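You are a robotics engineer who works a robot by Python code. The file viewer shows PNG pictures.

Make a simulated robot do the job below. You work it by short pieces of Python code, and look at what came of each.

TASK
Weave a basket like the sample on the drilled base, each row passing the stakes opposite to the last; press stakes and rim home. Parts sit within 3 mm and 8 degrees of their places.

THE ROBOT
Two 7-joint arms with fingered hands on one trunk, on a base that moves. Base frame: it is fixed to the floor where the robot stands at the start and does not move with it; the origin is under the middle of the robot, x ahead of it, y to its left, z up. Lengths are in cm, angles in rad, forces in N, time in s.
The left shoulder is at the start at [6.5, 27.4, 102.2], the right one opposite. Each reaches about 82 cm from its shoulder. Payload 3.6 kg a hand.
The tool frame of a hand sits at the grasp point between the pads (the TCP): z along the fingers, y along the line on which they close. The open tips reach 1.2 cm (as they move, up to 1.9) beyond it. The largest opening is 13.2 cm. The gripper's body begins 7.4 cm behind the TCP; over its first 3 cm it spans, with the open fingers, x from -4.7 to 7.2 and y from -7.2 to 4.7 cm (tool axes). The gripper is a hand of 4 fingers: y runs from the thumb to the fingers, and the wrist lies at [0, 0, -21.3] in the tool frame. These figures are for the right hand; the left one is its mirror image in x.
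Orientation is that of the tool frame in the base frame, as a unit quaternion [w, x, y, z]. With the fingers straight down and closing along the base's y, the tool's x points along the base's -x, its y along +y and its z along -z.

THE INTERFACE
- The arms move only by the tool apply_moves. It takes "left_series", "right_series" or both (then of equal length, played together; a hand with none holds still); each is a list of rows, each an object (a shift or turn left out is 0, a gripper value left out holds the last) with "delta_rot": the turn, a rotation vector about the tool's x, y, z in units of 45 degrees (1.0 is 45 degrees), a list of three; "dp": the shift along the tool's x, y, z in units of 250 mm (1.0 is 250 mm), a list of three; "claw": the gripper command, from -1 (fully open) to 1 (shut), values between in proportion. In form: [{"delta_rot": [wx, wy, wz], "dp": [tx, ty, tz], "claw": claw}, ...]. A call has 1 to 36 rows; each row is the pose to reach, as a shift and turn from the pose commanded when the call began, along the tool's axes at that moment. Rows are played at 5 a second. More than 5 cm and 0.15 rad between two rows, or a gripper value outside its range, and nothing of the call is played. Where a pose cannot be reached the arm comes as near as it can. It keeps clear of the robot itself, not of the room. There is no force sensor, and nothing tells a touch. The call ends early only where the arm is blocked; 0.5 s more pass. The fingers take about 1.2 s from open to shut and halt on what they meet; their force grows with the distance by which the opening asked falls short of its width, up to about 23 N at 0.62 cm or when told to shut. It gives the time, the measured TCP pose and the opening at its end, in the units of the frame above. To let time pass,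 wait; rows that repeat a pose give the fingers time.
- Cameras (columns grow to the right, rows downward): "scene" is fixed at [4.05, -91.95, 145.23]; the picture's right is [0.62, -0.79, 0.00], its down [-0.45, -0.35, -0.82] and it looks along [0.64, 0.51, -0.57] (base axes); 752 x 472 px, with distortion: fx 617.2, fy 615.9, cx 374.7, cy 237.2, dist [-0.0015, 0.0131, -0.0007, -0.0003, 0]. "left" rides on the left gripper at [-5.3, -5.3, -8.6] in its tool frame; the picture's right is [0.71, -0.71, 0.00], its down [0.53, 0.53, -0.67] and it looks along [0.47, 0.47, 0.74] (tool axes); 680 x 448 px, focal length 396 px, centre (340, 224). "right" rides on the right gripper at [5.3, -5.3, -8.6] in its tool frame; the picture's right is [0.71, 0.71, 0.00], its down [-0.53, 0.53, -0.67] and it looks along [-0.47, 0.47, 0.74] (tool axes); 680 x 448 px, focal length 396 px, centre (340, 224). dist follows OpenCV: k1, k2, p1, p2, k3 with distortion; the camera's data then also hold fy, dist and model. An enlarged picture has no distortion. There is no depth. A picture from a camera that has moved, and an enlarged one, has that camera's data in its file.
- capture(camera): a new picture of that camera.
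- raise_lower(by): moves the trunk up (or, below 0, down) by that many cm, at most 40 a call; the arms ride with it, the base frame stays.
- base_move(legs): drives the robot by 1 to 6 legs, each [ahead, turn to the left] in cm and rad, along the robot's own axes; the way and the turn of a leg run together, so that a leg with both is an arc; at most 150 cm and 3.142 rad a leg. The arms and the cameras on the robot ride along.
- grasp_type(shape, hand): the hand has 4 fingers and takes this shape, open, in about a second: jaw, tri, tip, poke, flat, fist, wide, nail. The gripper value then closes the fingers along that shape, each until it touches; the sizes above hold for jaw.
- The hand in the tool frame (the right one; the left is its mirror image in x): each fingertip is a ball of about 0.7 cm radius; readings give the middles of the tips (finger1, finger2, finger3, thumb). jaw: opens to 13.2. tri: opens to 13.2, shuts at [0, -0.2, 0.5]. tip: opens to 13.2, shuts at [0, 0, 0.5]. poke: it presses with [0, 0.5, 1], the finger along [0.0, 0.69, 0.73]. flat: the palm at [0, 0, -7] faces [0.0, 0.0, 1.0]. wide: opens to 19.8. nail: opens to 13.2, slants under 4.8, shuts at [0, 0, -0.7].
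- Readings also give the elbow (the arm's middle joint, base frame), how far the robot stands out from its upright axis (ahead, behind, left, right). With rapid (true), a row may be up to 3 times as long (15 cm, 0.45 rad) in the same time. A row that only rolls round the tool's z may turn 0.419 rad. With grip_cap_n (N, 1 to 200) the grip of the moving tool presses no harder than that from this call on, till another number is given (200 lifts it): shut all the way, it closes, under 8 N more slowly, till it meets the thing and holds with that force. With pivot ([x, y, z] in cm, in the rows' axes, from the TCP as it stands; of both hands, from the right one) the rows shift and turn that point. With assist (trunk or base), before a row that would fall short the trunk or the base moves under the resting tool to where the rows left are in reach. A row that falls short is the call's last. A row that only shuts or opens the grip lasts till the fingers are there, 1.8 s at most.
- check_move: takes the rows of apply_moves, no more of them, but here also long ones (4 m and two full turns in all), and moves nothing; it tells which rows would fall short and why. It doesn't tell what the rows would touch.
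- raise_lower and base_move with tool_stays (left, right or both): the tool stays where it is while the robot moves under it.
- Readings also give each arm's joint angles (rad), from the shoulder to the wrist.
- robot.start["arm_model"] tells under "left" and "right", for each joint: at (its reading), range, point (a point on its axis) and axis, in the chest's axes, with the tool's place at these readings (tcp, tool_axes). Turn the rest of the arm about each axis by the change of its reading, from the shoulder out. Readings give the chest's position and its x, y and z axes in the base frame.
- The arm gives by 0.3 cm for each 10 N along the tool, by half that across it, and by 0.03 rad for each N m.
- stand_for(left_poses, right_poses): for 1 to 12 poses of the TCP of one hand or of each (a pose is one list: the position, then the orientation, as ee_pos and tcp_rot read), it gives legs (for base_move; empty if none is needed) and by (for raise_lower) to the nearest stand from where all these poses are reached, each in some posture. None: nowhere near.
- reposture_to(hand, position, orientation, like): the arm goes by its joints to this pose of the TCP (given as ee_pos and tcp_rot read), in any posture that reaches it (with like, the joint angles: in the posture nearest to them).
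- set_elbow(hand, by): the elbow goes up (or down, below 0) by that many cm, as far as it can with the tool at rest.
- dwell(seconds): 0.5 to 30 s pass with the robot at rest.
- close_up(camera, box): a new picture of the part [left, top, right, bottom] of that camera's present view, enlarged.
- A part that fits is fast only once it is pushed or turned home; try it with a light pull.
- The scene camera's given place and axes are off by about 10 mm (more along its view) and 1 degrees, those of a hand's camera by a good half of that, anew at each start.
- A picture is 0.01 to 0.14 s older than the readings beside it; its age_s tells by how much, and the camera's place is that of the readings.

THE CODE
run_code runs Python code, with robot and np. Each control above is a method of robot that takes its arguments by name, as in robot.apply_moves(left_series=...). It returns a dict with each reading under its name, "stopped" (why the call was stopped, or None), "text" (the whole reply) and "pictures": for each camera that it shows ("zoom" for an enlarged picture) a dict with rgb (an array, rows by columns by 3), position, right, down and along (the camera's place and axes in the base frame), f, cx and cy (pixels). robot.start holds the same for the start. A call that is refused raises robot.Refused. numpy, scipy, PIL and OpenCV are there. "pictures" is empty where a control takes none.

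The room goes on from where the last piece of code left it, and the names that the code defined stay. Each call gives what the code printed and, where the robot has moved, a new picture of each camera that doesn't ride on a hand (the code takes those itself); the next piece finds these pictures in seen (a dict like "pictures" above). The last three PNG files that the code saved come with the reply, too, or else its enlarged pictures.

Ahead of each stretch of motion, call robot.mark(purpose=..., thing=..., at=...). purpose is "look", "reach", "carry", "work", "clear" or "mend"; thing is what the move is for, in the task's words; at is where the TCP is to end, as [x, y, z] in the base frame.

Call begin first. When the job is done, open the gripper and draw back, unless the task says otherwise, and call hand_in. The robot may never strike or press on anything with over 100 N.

Request:
begin()

```text
The code runs in /workdir/runs/start0.
clock: 0.0
left_ee_pos: [34.81, -6.41, 100.09]
left_tcp_rot: [0.0, 0.0, 1.0, -0.001]
left_grip_width: 13.19
left_shape: jaw
left_fingertips: [[-7.27, 0.07, 0.51], [-0.02, 7.23, 0.45], [7.32, 0.0, 0.5], [0.0, -7.29, 0.53]]
left_joint angles: [2.014, 0.309, -0.984, 1.484, -1.271, 1.859, 0.124]
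left_elbow: [35.53, 21.21, 112.45]
right_ee_pos: [32.02, -38.72, 109.59]
right_tcp_rot: [0.0, 0.0, 1.0, 0.0]
right_grip_width: 13.21
right_shape: jaw
right_fingertips: [[7.26, -0.04, 0.48], [-0.02, 7.18, 0.51], [-7.13, -0.02, 0.4], [0.03, -7.26, 0.49]]
right_joint angles: [2.557, 1.721, -1.716, 1.887, -0.904, 2.011, 2.332]
right_elbow: [12.23, -54.17, 117.14]
trunk travel left (down, up): [-27.5, 40.1]
robot x, y, heading: [-0.18, -0.14, 0.002]
stands out: [42.9, 25.3, 34.6, 61.8]
chest position: [2.44, -0.03, 99.77]
chest axes: [[0.9933, 0.0, -0.1159], [0.0, 1.0, 0.0001], [0.1159, -0.0001, 0.9933]]
at 0 s; pictures: scene
```

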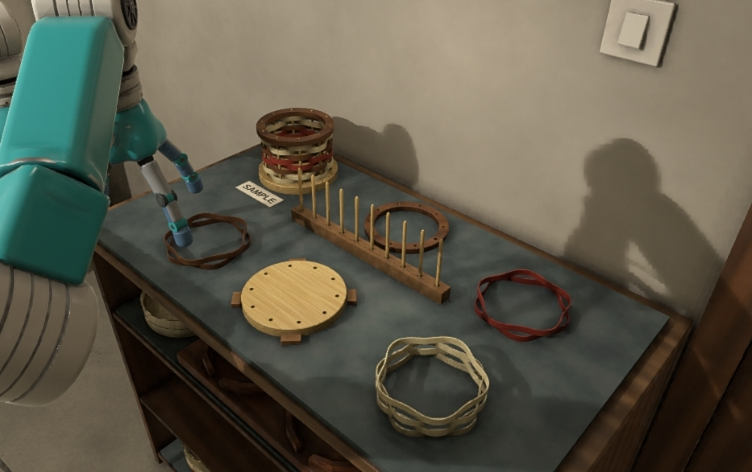

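```python
print(robot.start.keys())
print(robot.start['text'])
print(robot.start['arm_model'])
p=robot.start['pictures']['scene']
print({k:v for k,v in p.items() if k!='rgb'})
from PIL import Image
def save(pic,name,scale=1):
    im=Image.fromarray(np.asarray(pic['rgb']).astype(np.uint8))
    if scale!=1: im=im.resize((int(im.width*scale),int(im.height*scale)),Image.LANCZOS)
    im.save(name)
Z={}
for name,box in [('sample',[230,95,360,215]),('base',[220,245,370,355]),('rack',[280,150,470,310])]:
    r=robot.close_up(camera='scene',box=box)
    Z[name]=r['pictures']['zoom']
    print(name,{k:v for k,v in Z[name].items() if k!='rgb'},Z[name]['rgb'].shape)
    save(Z[name],name+'.png')
```

```text
dict_keys(['stopped', 'text', 'clock', 'left_ee_pos', 'left_tcp_rot', 'left_grip_width', 'left_shape', 'left_fingertips', 'left_joint angles', 'left_elbow', 'right_ee_pos', 'right_tcp_rot', 'right_grip_width', 'right_shape', 'right_fingertips', 'right_joint angles', 'right_elbow', 'trunk travel left (down, up)', 'robot x, y, heading', 'stands out', 'chest position', 'chest axes', 'pictures', 'arm_model'])
clock: 0.0
left_ee_pos: [34.81, -6.41, 100.09]
left_tcp_rot: [0.0, 0.0, 1.0, -0.001]
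left_grip_width: 13.19
left_shape: jaw
left_fingertips: [[-7.27, 0.07, 0.51], [-0.02, 7.23, 0.45], [7.32, 0.0, 0.5], [0.0, -7.29, 0.53]]
left_joint angles: [2.014, 0.309, -0.984, 1.484, -1.271, 1.859, 0.124]
left_elbow: [35.53, 21.21, 112.45]
right_ee_pos: [32.02, -38.72, 109.59]
right_tcp_rot: [0.0, 0.0, 1.0, 0.0]
right_grip_width: 13.21
right_shape: jaw
right_fingertips: [[7.26, -0.04, 0.48], [-0.02, 7.18, 0.51], [-7.13, -0.02, 0.4], [0.03, -7.26, 0.49]]
right_joint angles: [2.557, 1.721, -1.716, 1.887, -0.904, 2.011, 2.332]
right_elbow: [12.23, -54.17, 117.14]
trunk travel left (down, up): [-27.5, 40.1]
robot x, y, heading: [-0.18, -0.14, 0.002]
stands out: [42.9, 25.3, 34.6, 61.8]
chest position: [2.44, -0.03, 99.77]
chest axes: [[0.9933, 0.0, -0.1159], [0.0, 1.0, 0.0001], [0.1159, -0.0001, 0.9933]]
{'left': {'at': [2.01498, 0.30927, -0.98489, 1.48336, -1.27147, 1.85947, 0.12462], 'range': [[-1.15192, 2.96706], [-0.40143, 2.56563], [-2.56563, 2.56563], [0.03491, 2.51327], [-2.86234, 2.86234], [-2.00713, 2.00713], [-3.00197, 3.00197]], 'point': [[1.9, 21.46, 0.14], [3.71, 27.42, 2.89], [12.16, 26.31, 6.76], [31.2, 20.98, 16.49], [32.49, 12.11, 20.11], [29.53, -6.52, 25.38], [30.17, -6.52, 19.92]], 'axis': [[0.0002, -0.9554, -0.2955], [-0.4304, -0.2668, 0.8623], [-0.9026, 0.1181, -0.414], [0.3634, -0.3066, -0.8798], [0.1511, 0.9512, -0.2691], [0.9856, -0.124, 0.1151], [-0.1159, 0.0001, 0.9933]], 'slides': [False, False, False, False, False, False, False], 'tcp': [32.0, -6.52, 4.23], 'tool_axes': [[-0.9933, -0.0002, -0.1159], [-0.0002, 1.0, -0.0002], [0.1159, -0.0001, -0.9933]]}, 'right': {'at': [2.55603, 1.72002, -1.71479, 1.8867, -0.90391, 2.01097, 2.33124], 'range': [[-1.15192, 2.96706], [-0.40143, 2.56563], [-2.56563, 2.56563], [0.03491, 2.51327], [-2.86234, 2.86234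], [-2.00713, 2.00713], [-3.00197, 3.00197]], 'point': [[1.9, -21.45, 0.14], [3.01, -27.17, 3.67], [3.78, -35.66, 7.52], [7.51, -54.43, 18.44], [13.88, -50.87, 24.78], [25.66, -38.66, 34.56], [26.3, -38.66, 29.09]], 'axis': [[-0.0003, -0.9553, 0.2956], [0.8339, -0.1634, -0.5273], [0.0826, -0.9075, 0.4118], [-0.7469, 0.2172, 0.6285], [0.6015, 0.6237, 0.4992], [-0.6848, 0.7244, -0.08], [0.1159, -0.0001, -0.9933]], 'slides': [False, False, False, False, False, False, False], 'tcp': [28.13, -38.66, 13.41], 'tool_axes': [[-0.9933, -0.0002, -0.1159], [-0.0002, 1.0, -0.0001], [0.1159, -0.0001, -0.9933]]}}
{'position': array([  4.05, -91.95, 145.23]), 'right': array([ 0.6171, -0.7869,  0.    ]), 'down': array([-0.4508, -0.3536, -0.8196]), 'along': array([ 0.6449,  0.5058, -0.573 ]), 'f': 617.2, 'cx': 374.7, 'cy': 237.2, 'fy': 615.9, 'dist': array([-0.0015,  0.0131, -0.0007, -0.0003,  0.    ]), 'model': 'radial', 'age_s': 0.047}
sample {'position': array([  4.05, -91.95, 145.23]), 'right': array([ 0.6171, -0.7869,  0.    ]), 'down': array([-0.4508, -0.3536, -0.8196]), 'along': array([ 0.6449,  0.5058, -0.573 ]), 'f': 2420.9, 'cx': 688.3, 'cy': 558.7, 'age_s': 0.047} (472, 752, 3)
base {'position': array([  4.05, -91.95, 145.23]), 'right': array([ 0.6171, -0.7869,  0.    ]), 'down': array([-0.4508, -0.3536, -0.8196]), 'along': array([ 0.6449,  0.5058, -0.573 ]), 'f': 2638.5, 'cx': 716.6, 'cy': -33.5, 'age_s': 0.047} (472, 752, 3)
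rack {'position': array([  4.05, -91.95, 145.23]), 'right': array([ 0.6171, -0.7869,  0.    ]), 'down': array([-0.4508, -0.3536, -0.8196]), 'along': array([ 0.6449,  0.5058, -0.573 ]), 'f': 1815.1, 'cx': 374.9, 'cy': 256.8, 'age_s': 0.047} (472, 752, 3)
at 0 s; pictures: sample.png, base.png, rack.png
```

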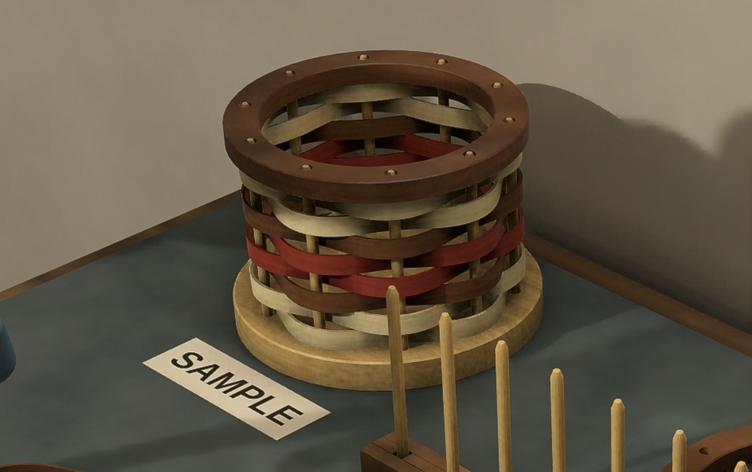

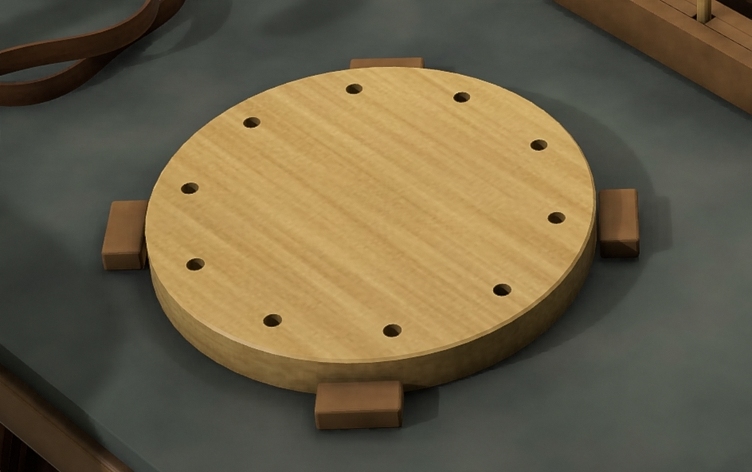

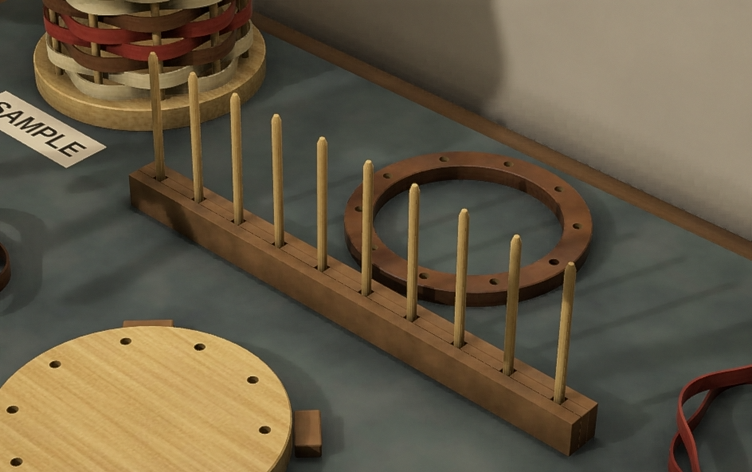

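```python
for name,box in [('cream',[360,325,510,445]),('red',[460,260,590,350]),('brown',[150,200,270,280])]:
    r=robot.close_up(camera='scene',box=box)
    Z[name]=r['pictures']['zoom']
    print(name,{k:v for k,v in Z[name].items() if k in('f','cx','cy')},Z[name]['rgb'].shape)
    save(Z[name],name+'.png',1.5)
```

```text
cream {'f': 2417.7, 'cx': 139.5, 'cy': -344.8} (472, 752, 3)
red {'f': 3225.0, 'cx': -409.8, 'cy': -119.7} (472, 752, 3)
brown {'f': 3630.2, 'cx': 1344.4, 'cy': 218.9} (472, 752, 3)
at 0 s; pictures: cream.png, red.png, brown.png
```

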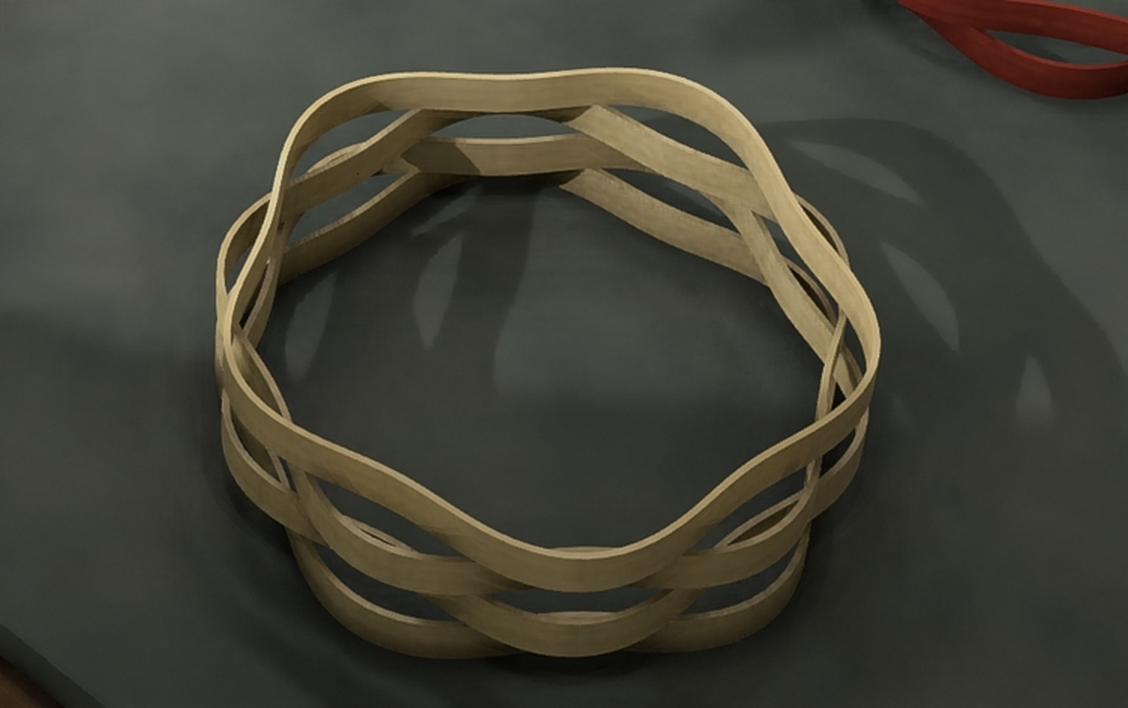

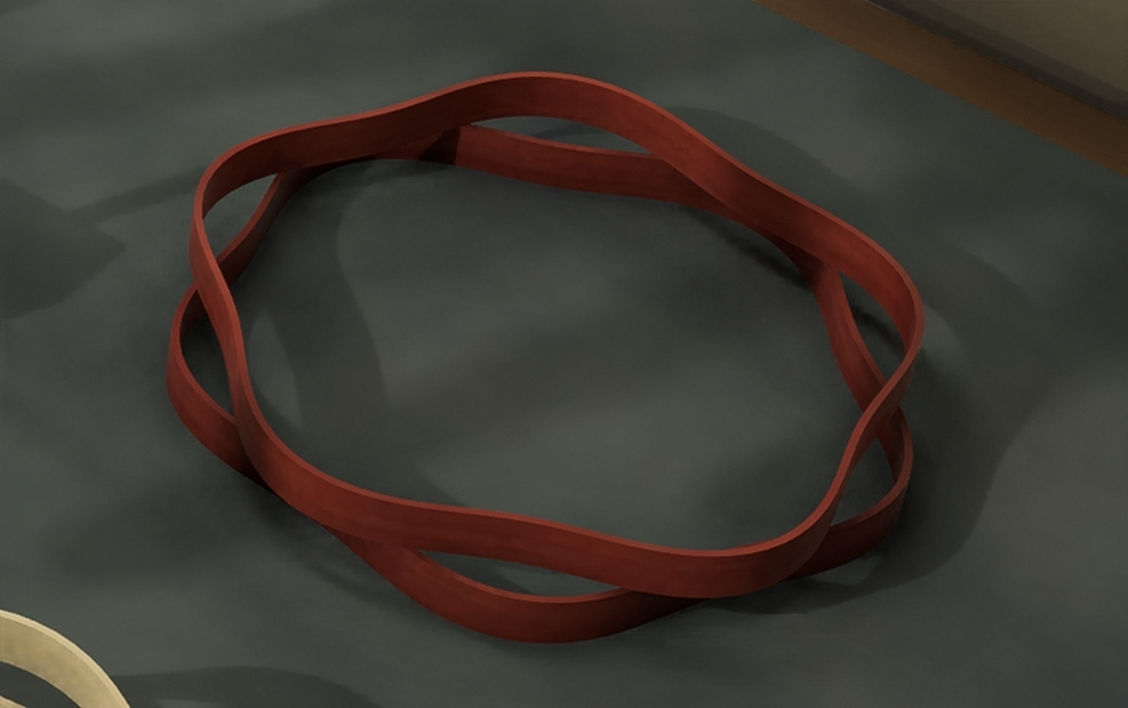

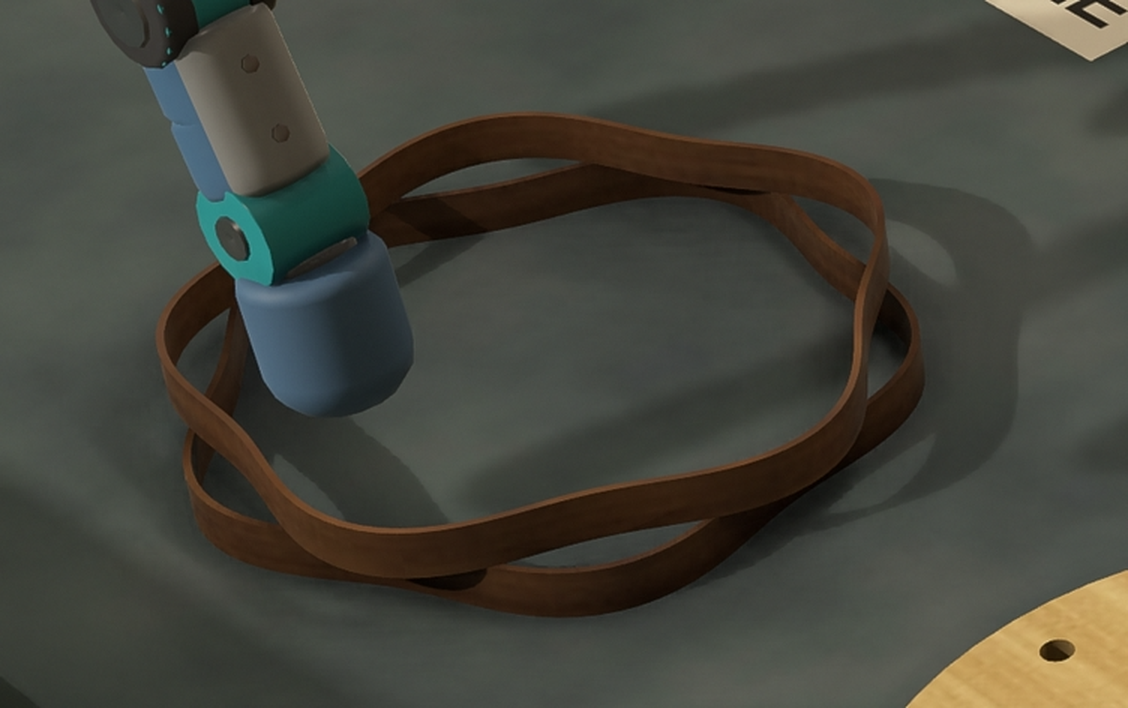

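```python
r=robot.close_up(camera='scene',box=[235,115,360,193]);Z['sample2']=r['pictures']['zoom'];save(Z['sample2'],'sample2.png',2)
L0=robot.capture(camera='left')['pictures']['left'];R0=robot.capture(camera='right')['pictures']['right']
save(L0,'L0.png',1.5);save(R0,'R0.png',1.5)
for p in (L0,R0): print({k:v for k,v in p.items() if k!='rgb'})
```

```text
{'position': array([ 40.03, -11.86, 108.59]), 'right': array([-0.7062, -0.708 ,  0.002 ]), 'down': array([-0.5252,  0.5258,  0.6691]), 'along': array([-0.4747,  0.4715, -0.7432]), 'f': 395.7, 'cx': 340.0, 'cy': 224.0, 'age_s': 0.022}
{'position': array([ 26.69, -43.96, 118.19]), 'right': array([-0.7069,  0.7073,  0.0009]), 'down': array([0.5266, 0.5255, 0.6683]), 'along': array([ 0.4722,  0.4729, -0.7439]), 'f': 395.7, 'cx': 340.0, 'cy': 224.0, 'age_s': 0.031}
at 0 s; pictures: sample2.png, L0.png, R0.png
```

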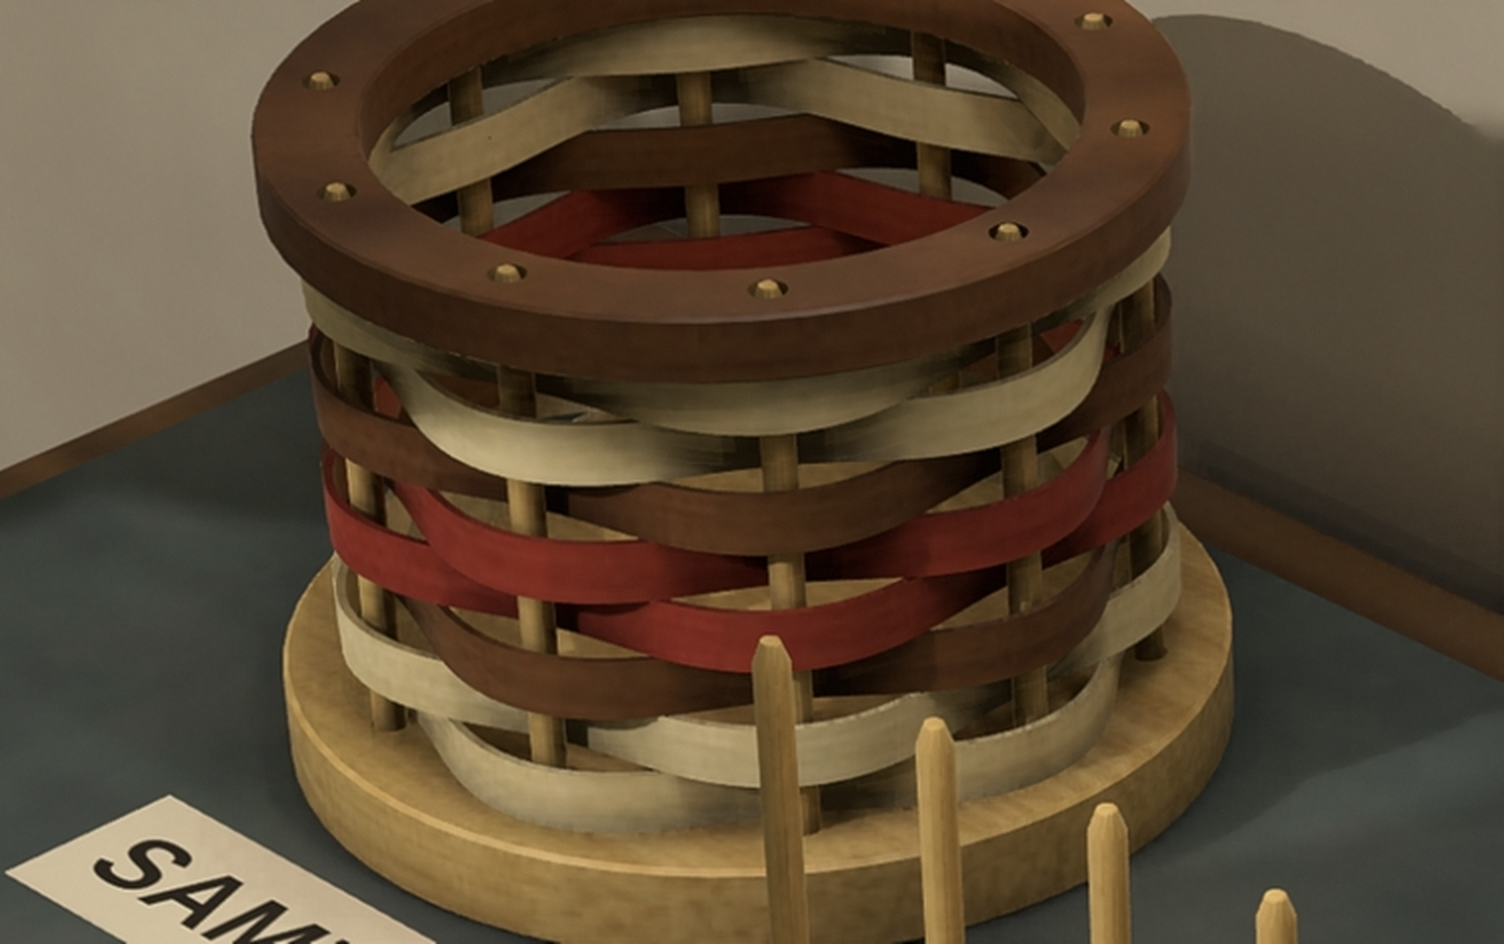

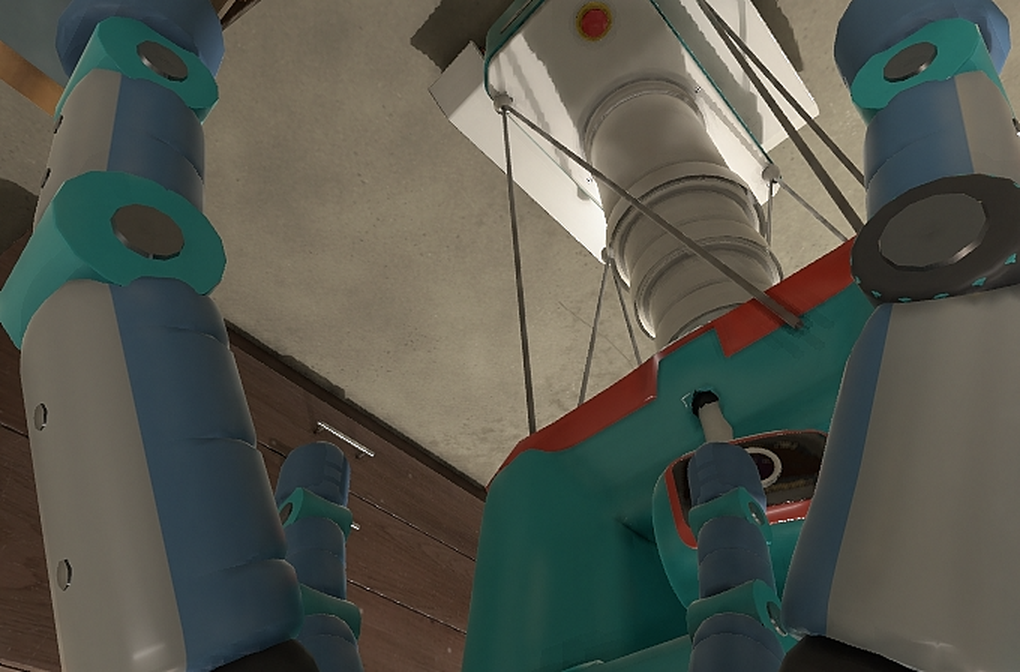

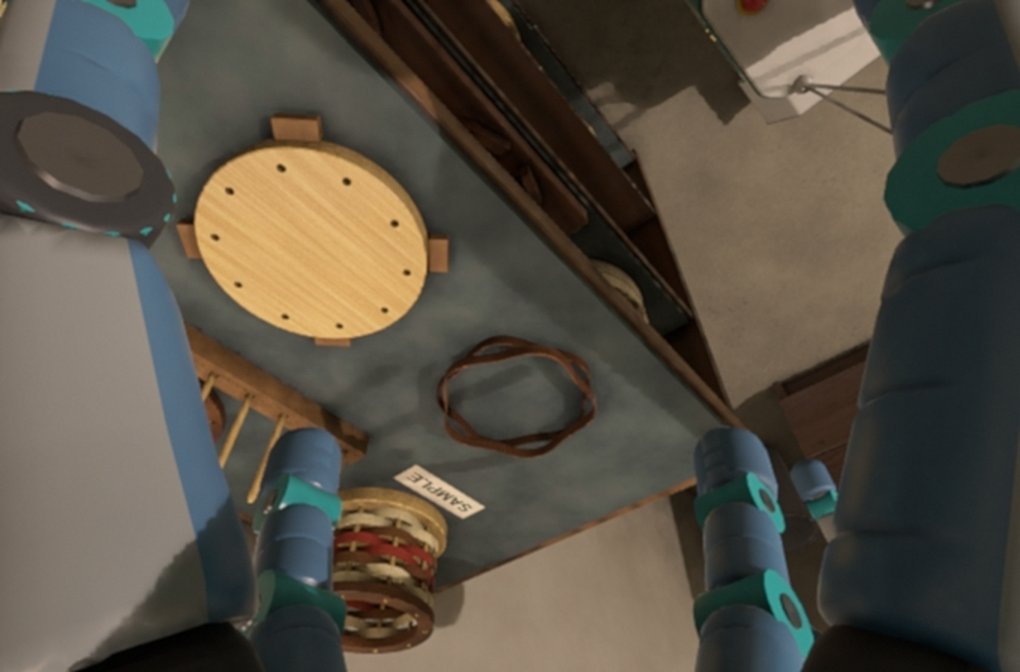

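```python
import cv2, scipy, pickle
from scipy.spatial.transform import Rotation as Rot
from scipy.optimize import least_squares
def zoom(cam,box,name=None,scale=1):
    p=robot.close_up(camera=cam,box=[int(b) for b in box])['pictures']['zoom']
    if name: save(p,name+'.png',scale); Z[name]=p
    return p
zoom('right',[110,70,310,240],'Rbase',1.5)
zoom('right',[280,210,410,320],'Rbrown',1.5)
zoom('right',[110,200,330,448],'Rsample',1.5)
for n in ['Rbase','Rbrown','Rsample']: print({k:v for k,v in Z[n].items() if k!='rgb'},Z[n]['rgb'].shape)
```

```text
{'position': array([ 26.69, -43.96, 118.19]), 'right': array([-0.7069,  0.7073,  0.0009]), 'down': array([0.5266, 0.5255, 0.6683]), 'along': array([ 0.4722,  0.4729, -0.7439]), 'f': 1042.9, 'cx': 682.6, 'cy': 405.8, 'age_s': 0.031} (448, 680, 3)
{'position': array([ 26.69, -43.96, 118.19]), 'right': array([-0.7069,  0.7073,  0.0009]), 'down': array([0.5266, 0.5255, 0.6683]), 'along': array([ 0.4722,  0.4729, -0.7439]), 'f': 1611.8, 'cx': 319.6, 'cy': 57.0, 'age_s': 0.031} (448, 680, 3)
{'position': array([ 26.69, -43.96, 118.19]), 'right': array([-0.7069,  0.7073,  0.0009]), 'down': array([0.5266, 0.5255, 0.6683]), 'along': array([ 0.4722,  0.4729, -0.7439]), 'f': 714.9, 'cx': 556.8, 'cy': 43.4, 'age_s': 0.031} (448, 680, 3)
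at 0 s; pictures: Rbase.png, Rbrown.png, Rsample.png
```

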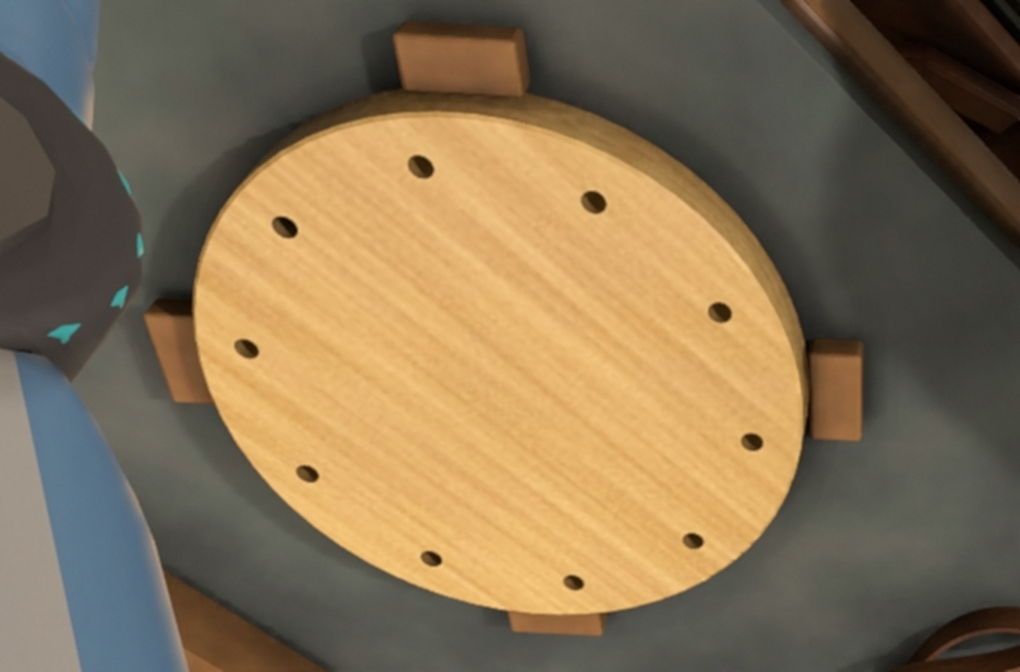

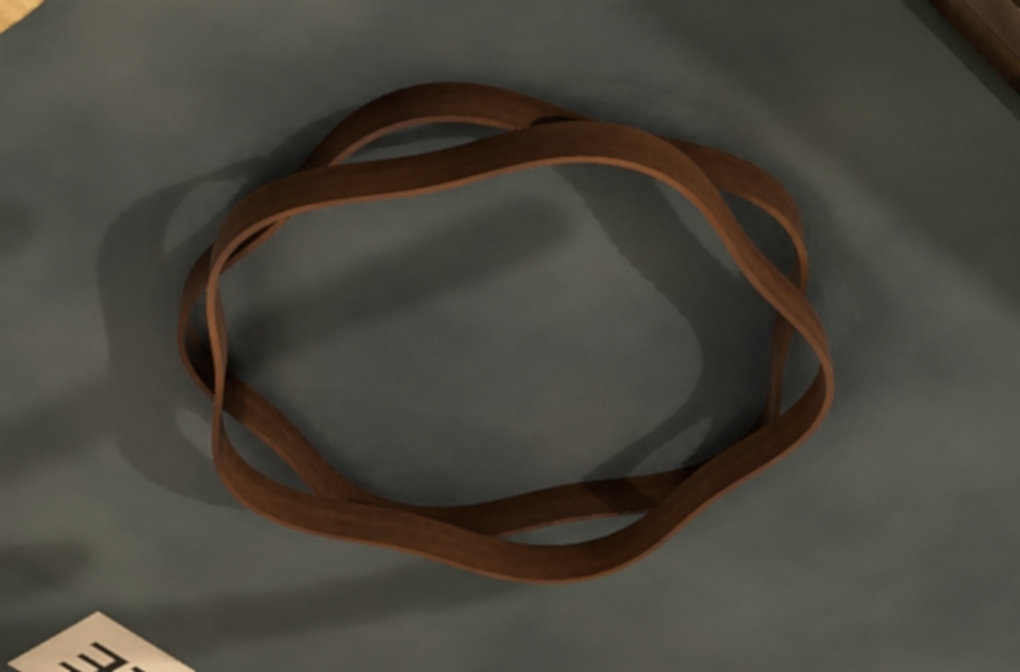

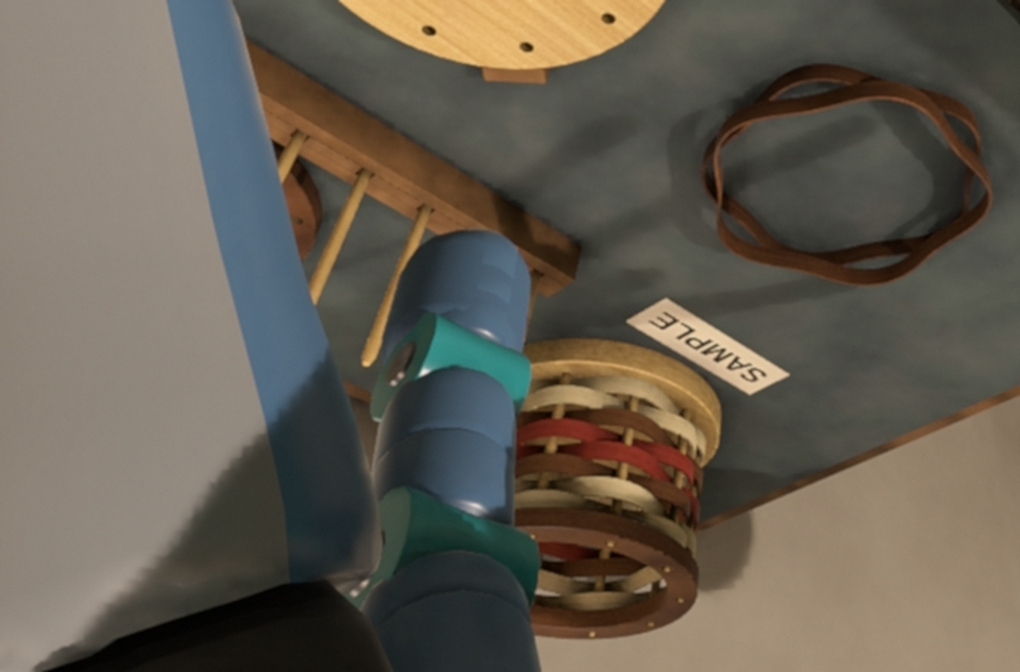

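```python
def camM(p): return np.array([p['right'],p['down'],p['along']],float)
def ray(p,uv):
    uv=np.atleast_2d(np.array(uv,float))
    d=np.c_[(uv[:,0]-p['cx'])/p['f'],(uv[:,1]-p['cy'])/p.get('fy',p['f']),np.ones(len(uv))]
    d=d@camM(p); return d/np.linalg.norm(d,axis=1)[:,None]
def proj(p,P):
    P=np.atleast_2d(np.array(P,float)); c=(P-p['position'])@camM(p).T
    return np.c_[c[:,0]/c[:,2]*p['f']+p['cx'],c[:,1]/c[:,2]*p.get('fy',p['f'])+p['cy']]
def onz(p,uv,z):
    d=ray(p,uv); t=(z-p['position'][2])/d[:,2]; return p['position']+d*t[:,None]
def tri(obs):
    A=np.zeros((3,3));b=np.zeros(3)
    for p,uv in obs:
        d=ray(p,uv)[0];M=np.eye(3)-np.outer(d,d);A+=M;b+=M@p['position']
    X=np.linalg.solve(A,b)
    return X,[np.linalg.norm(np.cross(X-p['position'],ray(p,uv)[0])) for p,uv in obs]
def blob(p,uv,rad=16,frac=0.78):
    g=np.asarray(p['rgb']).astype(float)[:,:,0]
    u,v=int(round(uv[0])),int(round(uv[1]))
    w=g[v-rad:v+rad+1,u-rad:u+rad+1]
    w=cv2.resize(w,None,fx=4,fy=4,interpolation=cv2.INTER_CUBIC)
    bg=np.median(np.r_[w[0],w[-1],w[:,0],w[:,-1]])
    m=(w<frac*bg).astype(np.uint8)
    cs,_=cv2.findContours(m,cv2.RETR_EXTERNAL,cv2.CHAIN_APPROX_NONE)
    c=max(cs,key=cv2.contourArea); (x,y),(a,b),an=cv2.fitEllipse(cv2.convexHull(c))
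    return np.array([u-rad+(x+0.5)/4-0.5,v-rad+(y+0.5)/4-0.5]),(a/4,b/4)
hs=[(354,89),(461,97),(538,145),(556,217),(502,290),(392,330),(272,320),(195,264),(190,188),(252,122)]
hs=[blob(Z['base'],h) for h in hs];print(hs)
hs=np.array([h[0] for h in hs])
hr=np.array([(573,582),(430,558),(307,473),(246,348),(285,227),(420,166),(593,201),(719,312),(752,441),(693,540)])/1.5
hr=[blob(Z['Rbase'],h) for h in hr];print(hr)
hr=np.array([h[0] for h in hr])
for k in (-1,0,1):
    out=[tri([(Z['base'],hs[i]),(Z['Rbase'],hr[(i+k)%10])]) for i in range(10)]
    X=np.array([o[0] for o in out]);print(k,np.round(X,2),np.round([o[1][0] for o in out],2))
```

```text
[(array([353.64593315,  88.57927322]), (10.586002349853516, 16.90702247619629)), (array([461.21987915,  96.84354019]), (10.744253158569336, 16.85483169555664)), (array([538.3543644 , 144.65316391]), (11.23385238647461, 17.159984588623047)), (array([556.00763893, 217.45261002]), (12.021184921264648, 17.749595642089844)), (array([501.59433937, 289.48254776]), (12.757817268371582, 18.5097599029541)), (array([391.74075508, 330.16531181]), (13.199196815490723, 18.862146377563477)), (array([272.06136703, 320.04166222]), (13.09080696105957, 19.018972396850586)), (array([194.90130424, 263.96222496]), (12.379351615905762, 18.69481658935547)), (array([189.25629425, 187.89627075]), (11.467687606811523, 17.977018356323242)), (array([251.22151661, 122.08464432]), (10.911328315734863, 17.250036239624023))]
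[(array([382.14374924, 387.92635155]), (10.132492065429688, 14.40529727935791)), (array([287.23905945, 371.98609543]), (10.121126174926758, 14.926207542419434)), (array([204.65650177, 315.35223579]), (10.842639923095703, 16.142732620239258)), (array([164.09469795, 232.01110268]), (11.837987899780273, 17.69957733154297)), (array([189.59819794, 150.98221397]), (13.315125465393066, 19.155332565307617)), (array([280.2099247 , 110.78641891]), (14.46105670928955, 19.038311004638672)), (array([395.47546196, 134.35677719]), (14.59307861328125, 18.12723731994629)), (array([479.59196663, 207.91090393]), (13.692849159240723, 16.39303207397461)), (array([501.05002975, 294.18019485]), (12.106606483459473, 15.148051261901855)), (array([461.71763039, 360.19242859]), (10.734265327453613, 14.272883415222168))]
-1 [[ 58.88 -28.99  80.  ]
 [ 65.42 -29.31  76.34]
 [ 66.2  -33.74  76.7 ]
 [ 61.84 -39.11  79.62]
 [ 55.33 -42.68  83.09]
 [ 49.2  -43.62  86.09]
 [ 45.05 -42.28  88.16]
 [ 43.73 -39.48  89.  ]
 [ 45.6  -35.94  88.19]
 [ 50.9  -32.11  85.07]] [2.09 1.35 0.24 0.68 1.17 1.17 0.69 0.17 1.19 1.99]
0 [[ 57.83 -31.95  83.59]
 [ 60.19 -35.34  83.37]
 [ 59.98 -39.42  83.23]
 [ 57.33 -42.57  83.17]
 [ 53.27 -43.59  83.2 ]
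 [ 49.36 -42.07  83.33]
 [ 47.06 -38.65  83.55]
 [ 47.21 -34.68  83.81]
 [ 49.77 -31.61  83.95]
 [ 53.83 -30.56  83.84]] [0.46 0.46 0.43 0.4  0.37 0.34 0.33 0.34 0.38 0.43]
1 [[ 53.87 -36.88  89.1 ]
 [ 55.36 -40.07  88.42]
 [ 55.61 -42.75  86.65]
 [ 54.52 -43.8   84.11]
 [ 52.82 -42.25  81.09]
 [ 51.66 -38.02  78.12]
 [ 51.61 -32.77  76.71]
 [ 51.68 -30.01  79.21]
 [ 51.38 -31.16  84.4 ]
 [ 52.12 -33.84  88.02]] [0.21 0.6  1.36 1.93 2.09 1.64 0.55 0.65 1.18 0.9 ]
at 0 s; pictures: none, as the robot has not moved
```

```python
def q2R(q): return Rot.from_quat([q[1],q[2],q[3],q[0]]).as_matrix()
def R2q(R):
    x,y,z,w=Rot.from_matrix(R).as_quat(); return [w,x,y,z]
def corr(p,dx):
    # correction in the camera's own frame: shift (3), rotvec (3)
    M=camM(p); U,_,Vt=np.linalg.svd(M); M=U@Vt
    q=dict(p); q['position']=np.array(p['position'])+M.T@dx[:3]
    M2=(M.T@Rot.from_rotvec(dx[3:6]).as_matrix()).T
    q['right'],q['down'],q['along']=M2; return q
def holes(b):
    a=b[4]-np.arange(10)*np.pi/5
    return np.c_[b[0]+b[3]*np.cos(a),b[1]+b[3]*np.sin(a),np.full(10,b[2])]
def res(x):
    H=holes(x[12:17])
    r=[((proj(corr(Z['base'],x[:6]),H)-hs)/0.3).ravel(),((proj(corr(Z['Rbase'],x[6:12]),H)-hr)/0.3).ravel(),
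       x[:3]/np.array([.7,.7,1.2]),x[3:6]/0.012,x[6:9]/0.4,x[9:12]/0.007]
    return np.concatenate(r)
s=least_squares(res,np.r_[np.zeros(12),53.6,-37,83.5,6.6,0.87]);print(np.round(s.x,4),np.round(s.fun,1))
print(np.round(np.sqrt(np.diag(np.linalg.inv(s.jac.T@s.jac))),3))
dS=s.x[:6].copy();dR=s.x[6:12].copy();B=s.x[12:17].copy()
# table height: label corners seen from both
ps=corr(Z['sample'],dS);pr=corr(Z['Rsample'],dR)
for a,b in [((142,363),(754/1.5,393/1.5)),((195,338),(790/1.5,375/1.5)),((142,363),(790/1.5,375/1.5)),((195,338),(751/1.5,393/1.5)),((331,412),(627/1.5,321/1.5)),((277,440),(667/1.5,298/1.5))]:
    print(tri([(ps,a),(pr,b)]))
zoom('scene',[280,160,380,250],'rackA',2);zoom('scene',[360,195,465,305],'rackB',2);zoom('scene',[355,192,460,260],'rim',2)
```

```text
[-2.83600e-01 -3.51600e-01 -4.41400e-01 -1.56000e-02  6.20000e-03
 -9.90000e-03 -8.90000e-02 -1.08700e-01  6.65000e-02  3.10000e-03
 -2.00000e-04 -1.50000e-03  5.43421e+01 -3.68715e+01  8.16191e+01
  6.86980e+00  8.72500e-01] [ 0.  -0.   0.1  0.1  0.2 -0.  -0.   0.   0.  -0.1 -0.1 -0.1 -0.  -0.1
 -0.1  0.1  0.1  0.  -0.2  0.1 -0.1  0.   0.1 -0.   0.   0.1 -0.2  0.
  0.1  0.  -0.  -0.  -0.  -0.   0.   0.1 -0.2  0.1  0.2 -0.2 -0.4 -0.5
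 -0.4 -1.3  0.5 -0.8 -0.2 -0.3  0.2  0.4 -0.  -0.2]
[5.160e-01 3.730e-01 1.036e+00 1.000e-03 5.000e-03 3.000e-03 3.660e-01
 3.550e-01 3.920e-01 2.000e-03 4.000e-03 4.000e-03 6.670e-01 4.900e-01
 8.270e-01 1.320e-01 6.000e-03]
(array([ 65.86996247, -10.98094861,  86.33872261]), [np.float64(0.6479919977499528), np.float64(0.6479919977499632)])
(array([83.93836772,  7.74415972, 70.66139317]), [np.float64(0.8641034668135235), np.float64(0.8641034668135087)])
(array([72.07806722, -2.78531693, 79.56651468]), [np.float64(0.03899715214955997), np.float64(0.03899715214951902)])
(array([75.47151413, -3.12950276, 79.60943881]), [np.float64(0.0006530003328153903), np.float64(0.0006530003328037089)])
(array([ 74.83105347, -13.9024855 ,  79.59008428]), [np.float64(0.00149355243343343), np.float64(0.0014935524334312232)])
(array([ 71.3153993 , -13.62993853,  79.55616701]), [np.float64(0.0020184816403994318), np.float64(0.00201848164039164)])
at 0 s; pictures: rackA.png, rackB.png, rim.png
```

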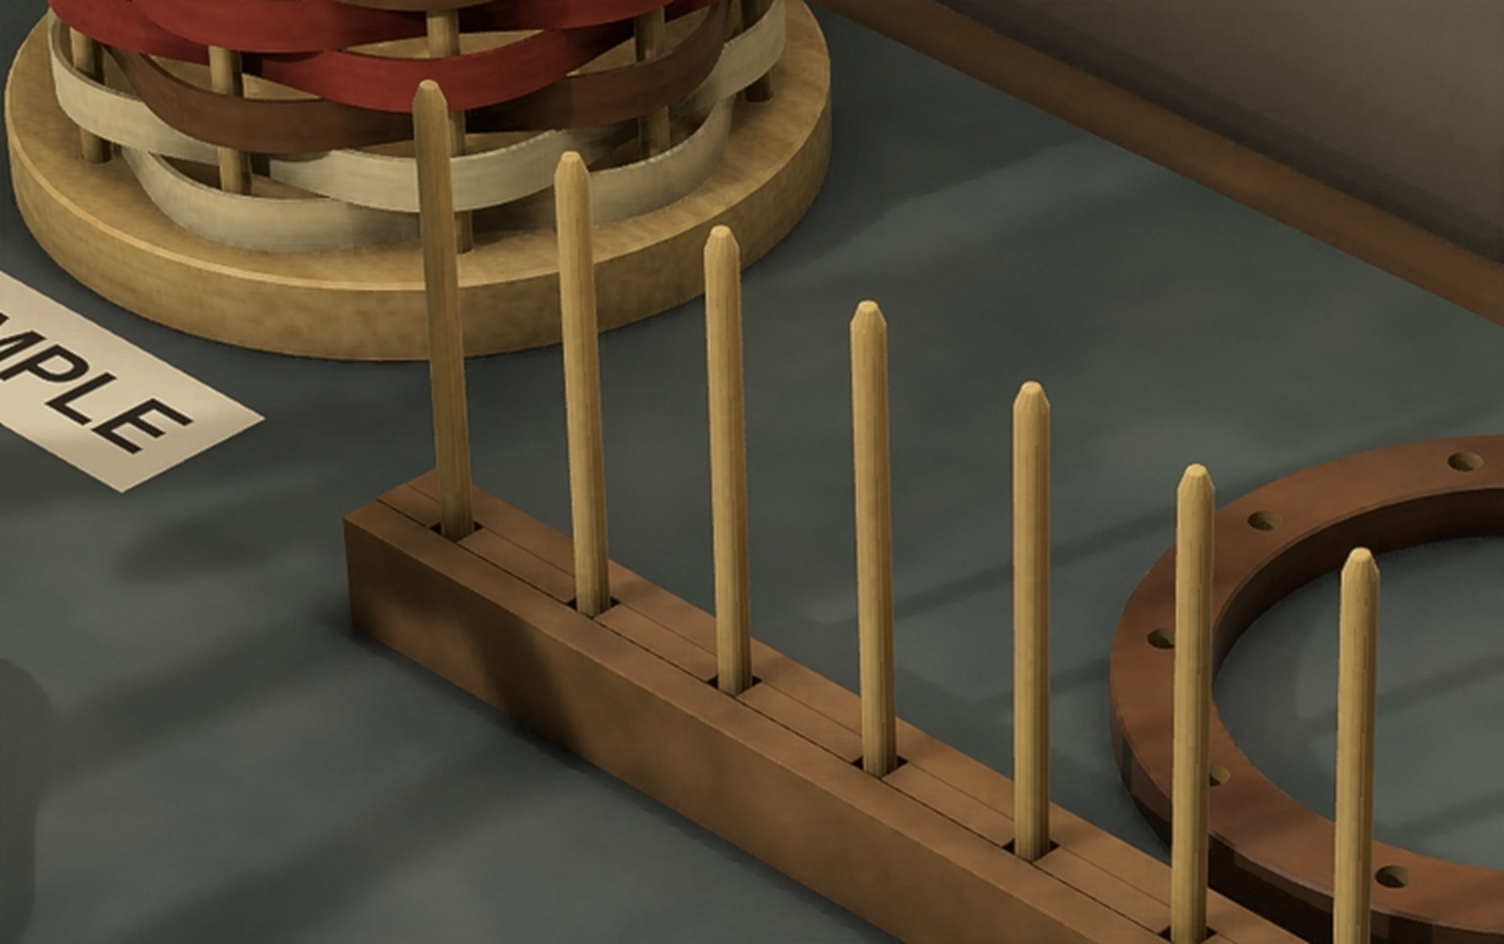

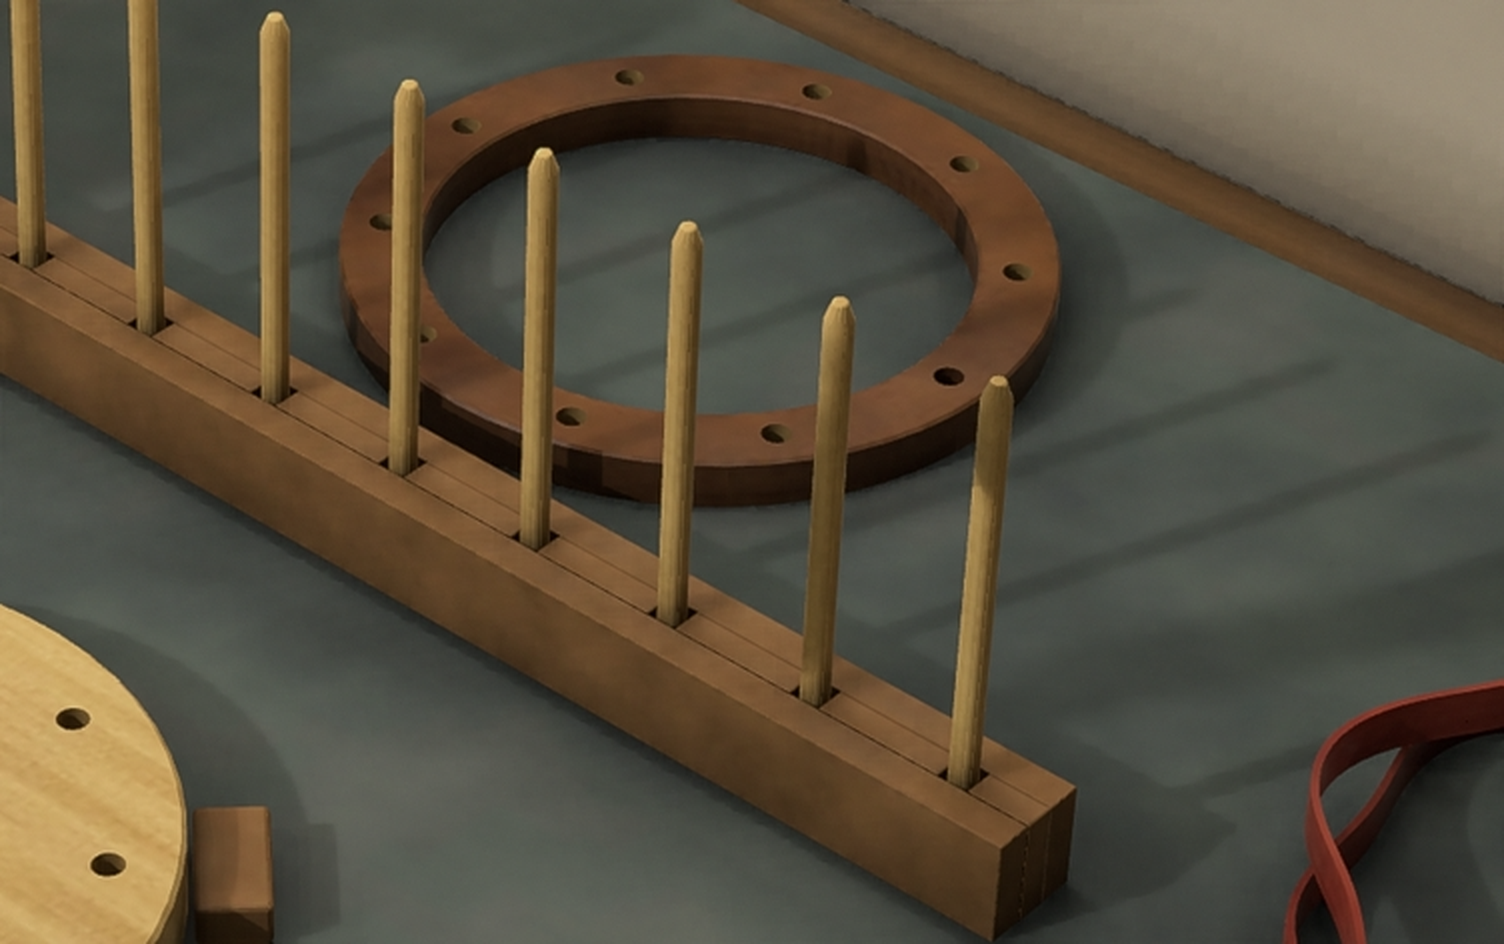

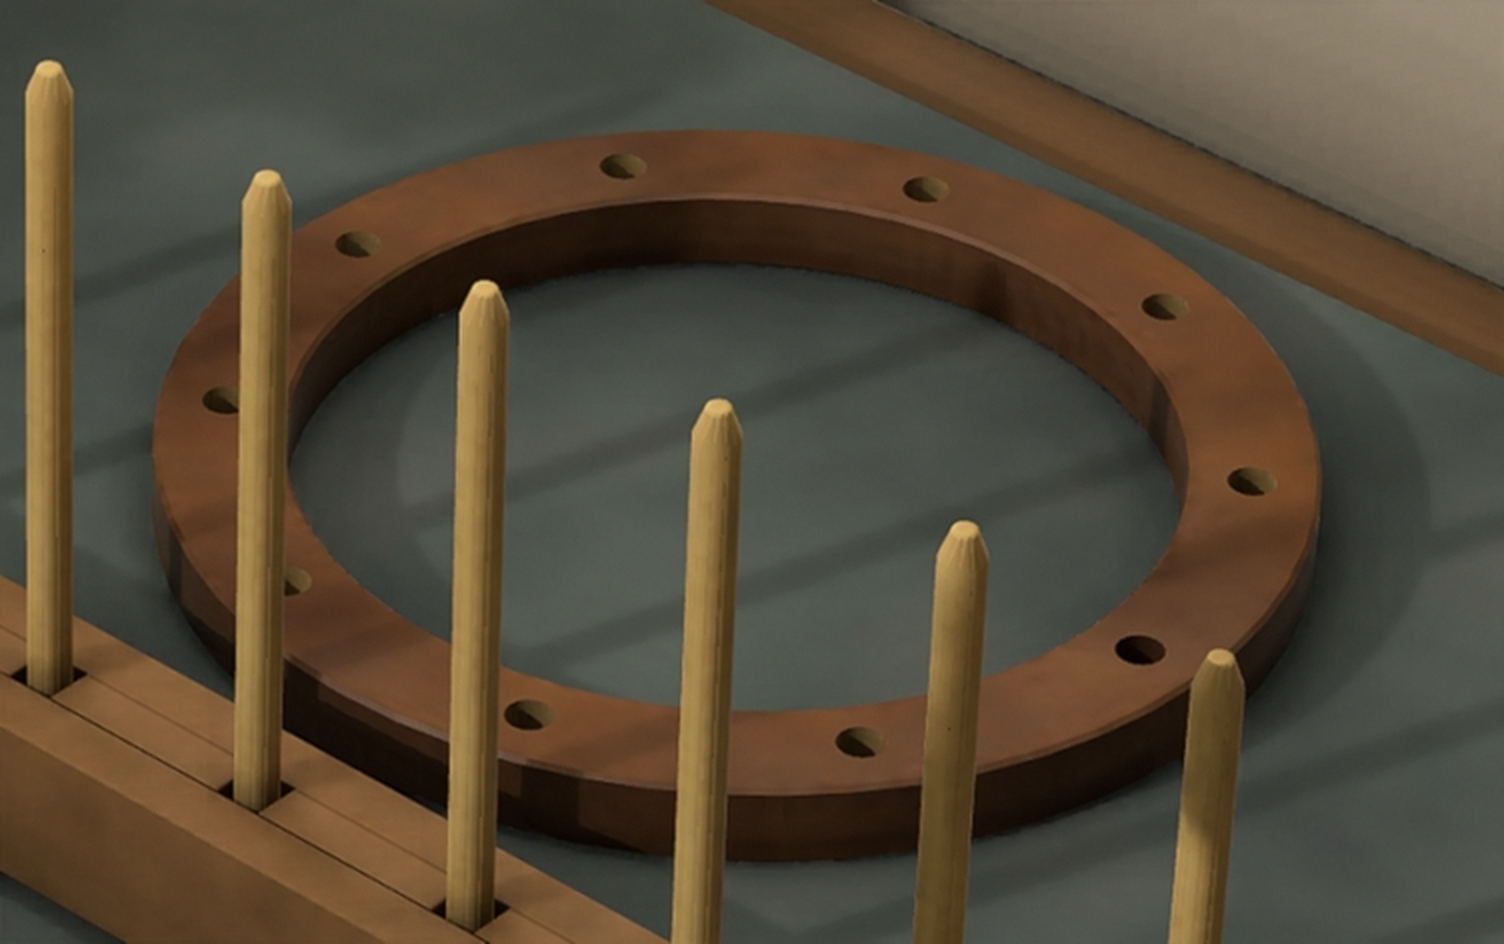

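```python
def S(n): return corr(Z[n],dS)
zt=79.58
# rack corner heights
def vert_h(p,uv_bot,uv_top,zb):
    P=onz(p,uv_bot,zb)[0]
    f=lambda h:(proj(p,[P+[0,0,h[0]]])[0]-np.array(uv_top))
    s=least_squares(f,[2.]);return P,s.x[0],s.fun
print(vert_h(S('rackB'),np.array((993,941))/2,np.array((1000,848))/2,zt))
print(vert_h(S('rackB'),np.array((1069,878))/2,np.array((1076,787))/2,zt))
tipsA=np.array([(428,84),(570,156),(721,230),(868,305),(1030,386),(1195,469),(1360,552)])/2
feetA=np.array([(456,528),(592,604),(735,682),(879,764),(1031,848),(1187,934)])/2
tipsB=np.array([(275,17),(408,84),(543,152),(687,226),(840,301),(998,381)])/2
feetB=np.array([(32,256),(150,323),(275,392),(402,463),(535,537),(672,613),(816,693),(964,775)])/2
for i in range(6): print(i,vert_h(S('rackA'),feetA[i],tipsA[i],zt+2.5))
for i in range(6): print(i+4,vert_h(S('rackB'),feetB[i+2],tipsB[i],zt+2.5))
rimh=np.array([(622,166),(926,189),(1165,306),(1252,481),(1140,650),(860,741),(528,715),(288,580),(226,400),(358,244)])/2
P=onz(S('rim'),rimh,zt+1.2);c=P.mean(0);print(c,np.linalg.norm(P-c,axis=1),np.degrees(np.arctan2(*(P-c)[:,1::-1].T)))
print('rim edges',np.linalg.norm(onz(S('rim'),np.array([(1320,480),(152,450),(740,795),(720,130),(1188,470),(740,712),(720,198)])/2,zt+1.2)-c,axis=1))
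print(vert_h(S('rim'),np.array((740,860))/2,np.array((740,793))/2,zt))
p0=corr(robot.start['pictures']['scene'],dS)
print('table',onz(p0,[(95,250),(380,470),(690,322),(575,470),(258,148),(100,205)],zt))
print('rings',onz(p0,[(432,375)],zt+4),onz(p0,[(523,300)],zt+2),onz(p0,[(207,236)],zt+2))
print('sample',onz(p0,[(295,124)],zt+11.5))
```

```text
(array([ 68.40855564, -55.39730895,  79.58      ]), np.float64(2.284485330145963), array([1.11784384, 0.11127764]))
(array([ 70.79667084, -55.54708186,  79.58      ]), np.float64(2.24578000657681), array([1.47899646, 0.16242425]))
0 (array([ 71.6833359 , -22.06062035,  82.08      ]), np.float64(9.05727716043689), array([-1.29104987,  0.08896139]))
1 (array([ 71.42684153, -25.59092898,  82.08      ]), np.float64(9.055798537860897), array([-1.22667781,  0.06697625]))
2 (array([ 71.20955229, -29.14035376,  82.08      ]), np.float64(9.05359935653944), array([-1.87657143,  0.07372992]))
3 (array([ 70.92102733, -32.66261131,  82.08      ]), np.float64(9.109579439748352), array([ 0.08076703, -0.00190715]))
4 (array([ 70.68282298, -36.20488218,  82.08      ]), np.float64(9.087352095228226), array([-1.05917216,  0.00714929]))
5 (array([ 70.45131387, -39.71097576,  82.08      ]), np.float64(9.06769105771313), array([-1.46763168, -0.01598422]))
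4 (array([ 70.7225697 , -36.18364894,  82.08      ]), np.float64(9.028307892759544), array([-1.25409433,  0.00838838]))
5 (array([ 70.46536904, -39.69780784,  82.08      ]), np.float64(9.043429922647388), array([-0.93827323, -0.0102077 ]))
6 (array([ 70.21466712, -43.24037334,  82.08      ]), np.float64(9.099387576435833), array([1.70631411, 0.05059387]))
7 (array([ 69.97139493, -46.75386081,  82.08      ]), np.float64(9.06698246919164), array([2.05343213, 0.10143469]))
8 (array([ 69.72220469, -50.31335817,  82.08      ]), np.float64(9.101796598737362), array([1.83208599, 0.12937912]))
9 (array([ 69.48103084, -53.83116297,  82.08      ]), np.float64(9.07400709839265), array([1.29783749, 0.12062015]))
[ 82.02899198 -38.79317206  80.78      ] [6.88904723 6.89295234 6.89930078 6.90241049 6.90227147 6.87179388
 6.9065737  6.86845233 6.89976801 6.89508443] [  49.2131224    13.06215815  -22.85561447  -58.89353115  -94.8820967
 -130.92751223 -166.95098233  157.11904061  121.18038157   85.18152845]
rim edges [7.80398483 7.83898889 7.92327367 7.72694988 6.04659549 6.15039333
 5.95969435]
(array([ 75.83440003, -43.37729253,  79.58      ]), np.float64(1.0674633034999519), array([1.76511629, 0.09326386]))
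table [[ 42.12533725   0.09909566  79.58      ]
 [ 39.00806577 -65.92392087  79.58      ]
 [ 89.40698306 -87.7350547   79.58      ]
 [ 53.69528413 -84.33274139  79.58      ]
 [ 86.87318777   6.30775449  79.58      ]
 [ 50.89021794  12.52750189  79.58      ]]
rings [[ 52.2488018  -64.24217997  83.58      ]] [[ 75.48764275 -65.90762376  81.58      ]] [[ 55.64896355 -14.24422361  81.58      ]]
sample [[84.32495967 -8.85722858 91.08      ]]
at 0 s; pictures: none, as the robot has not moved
```

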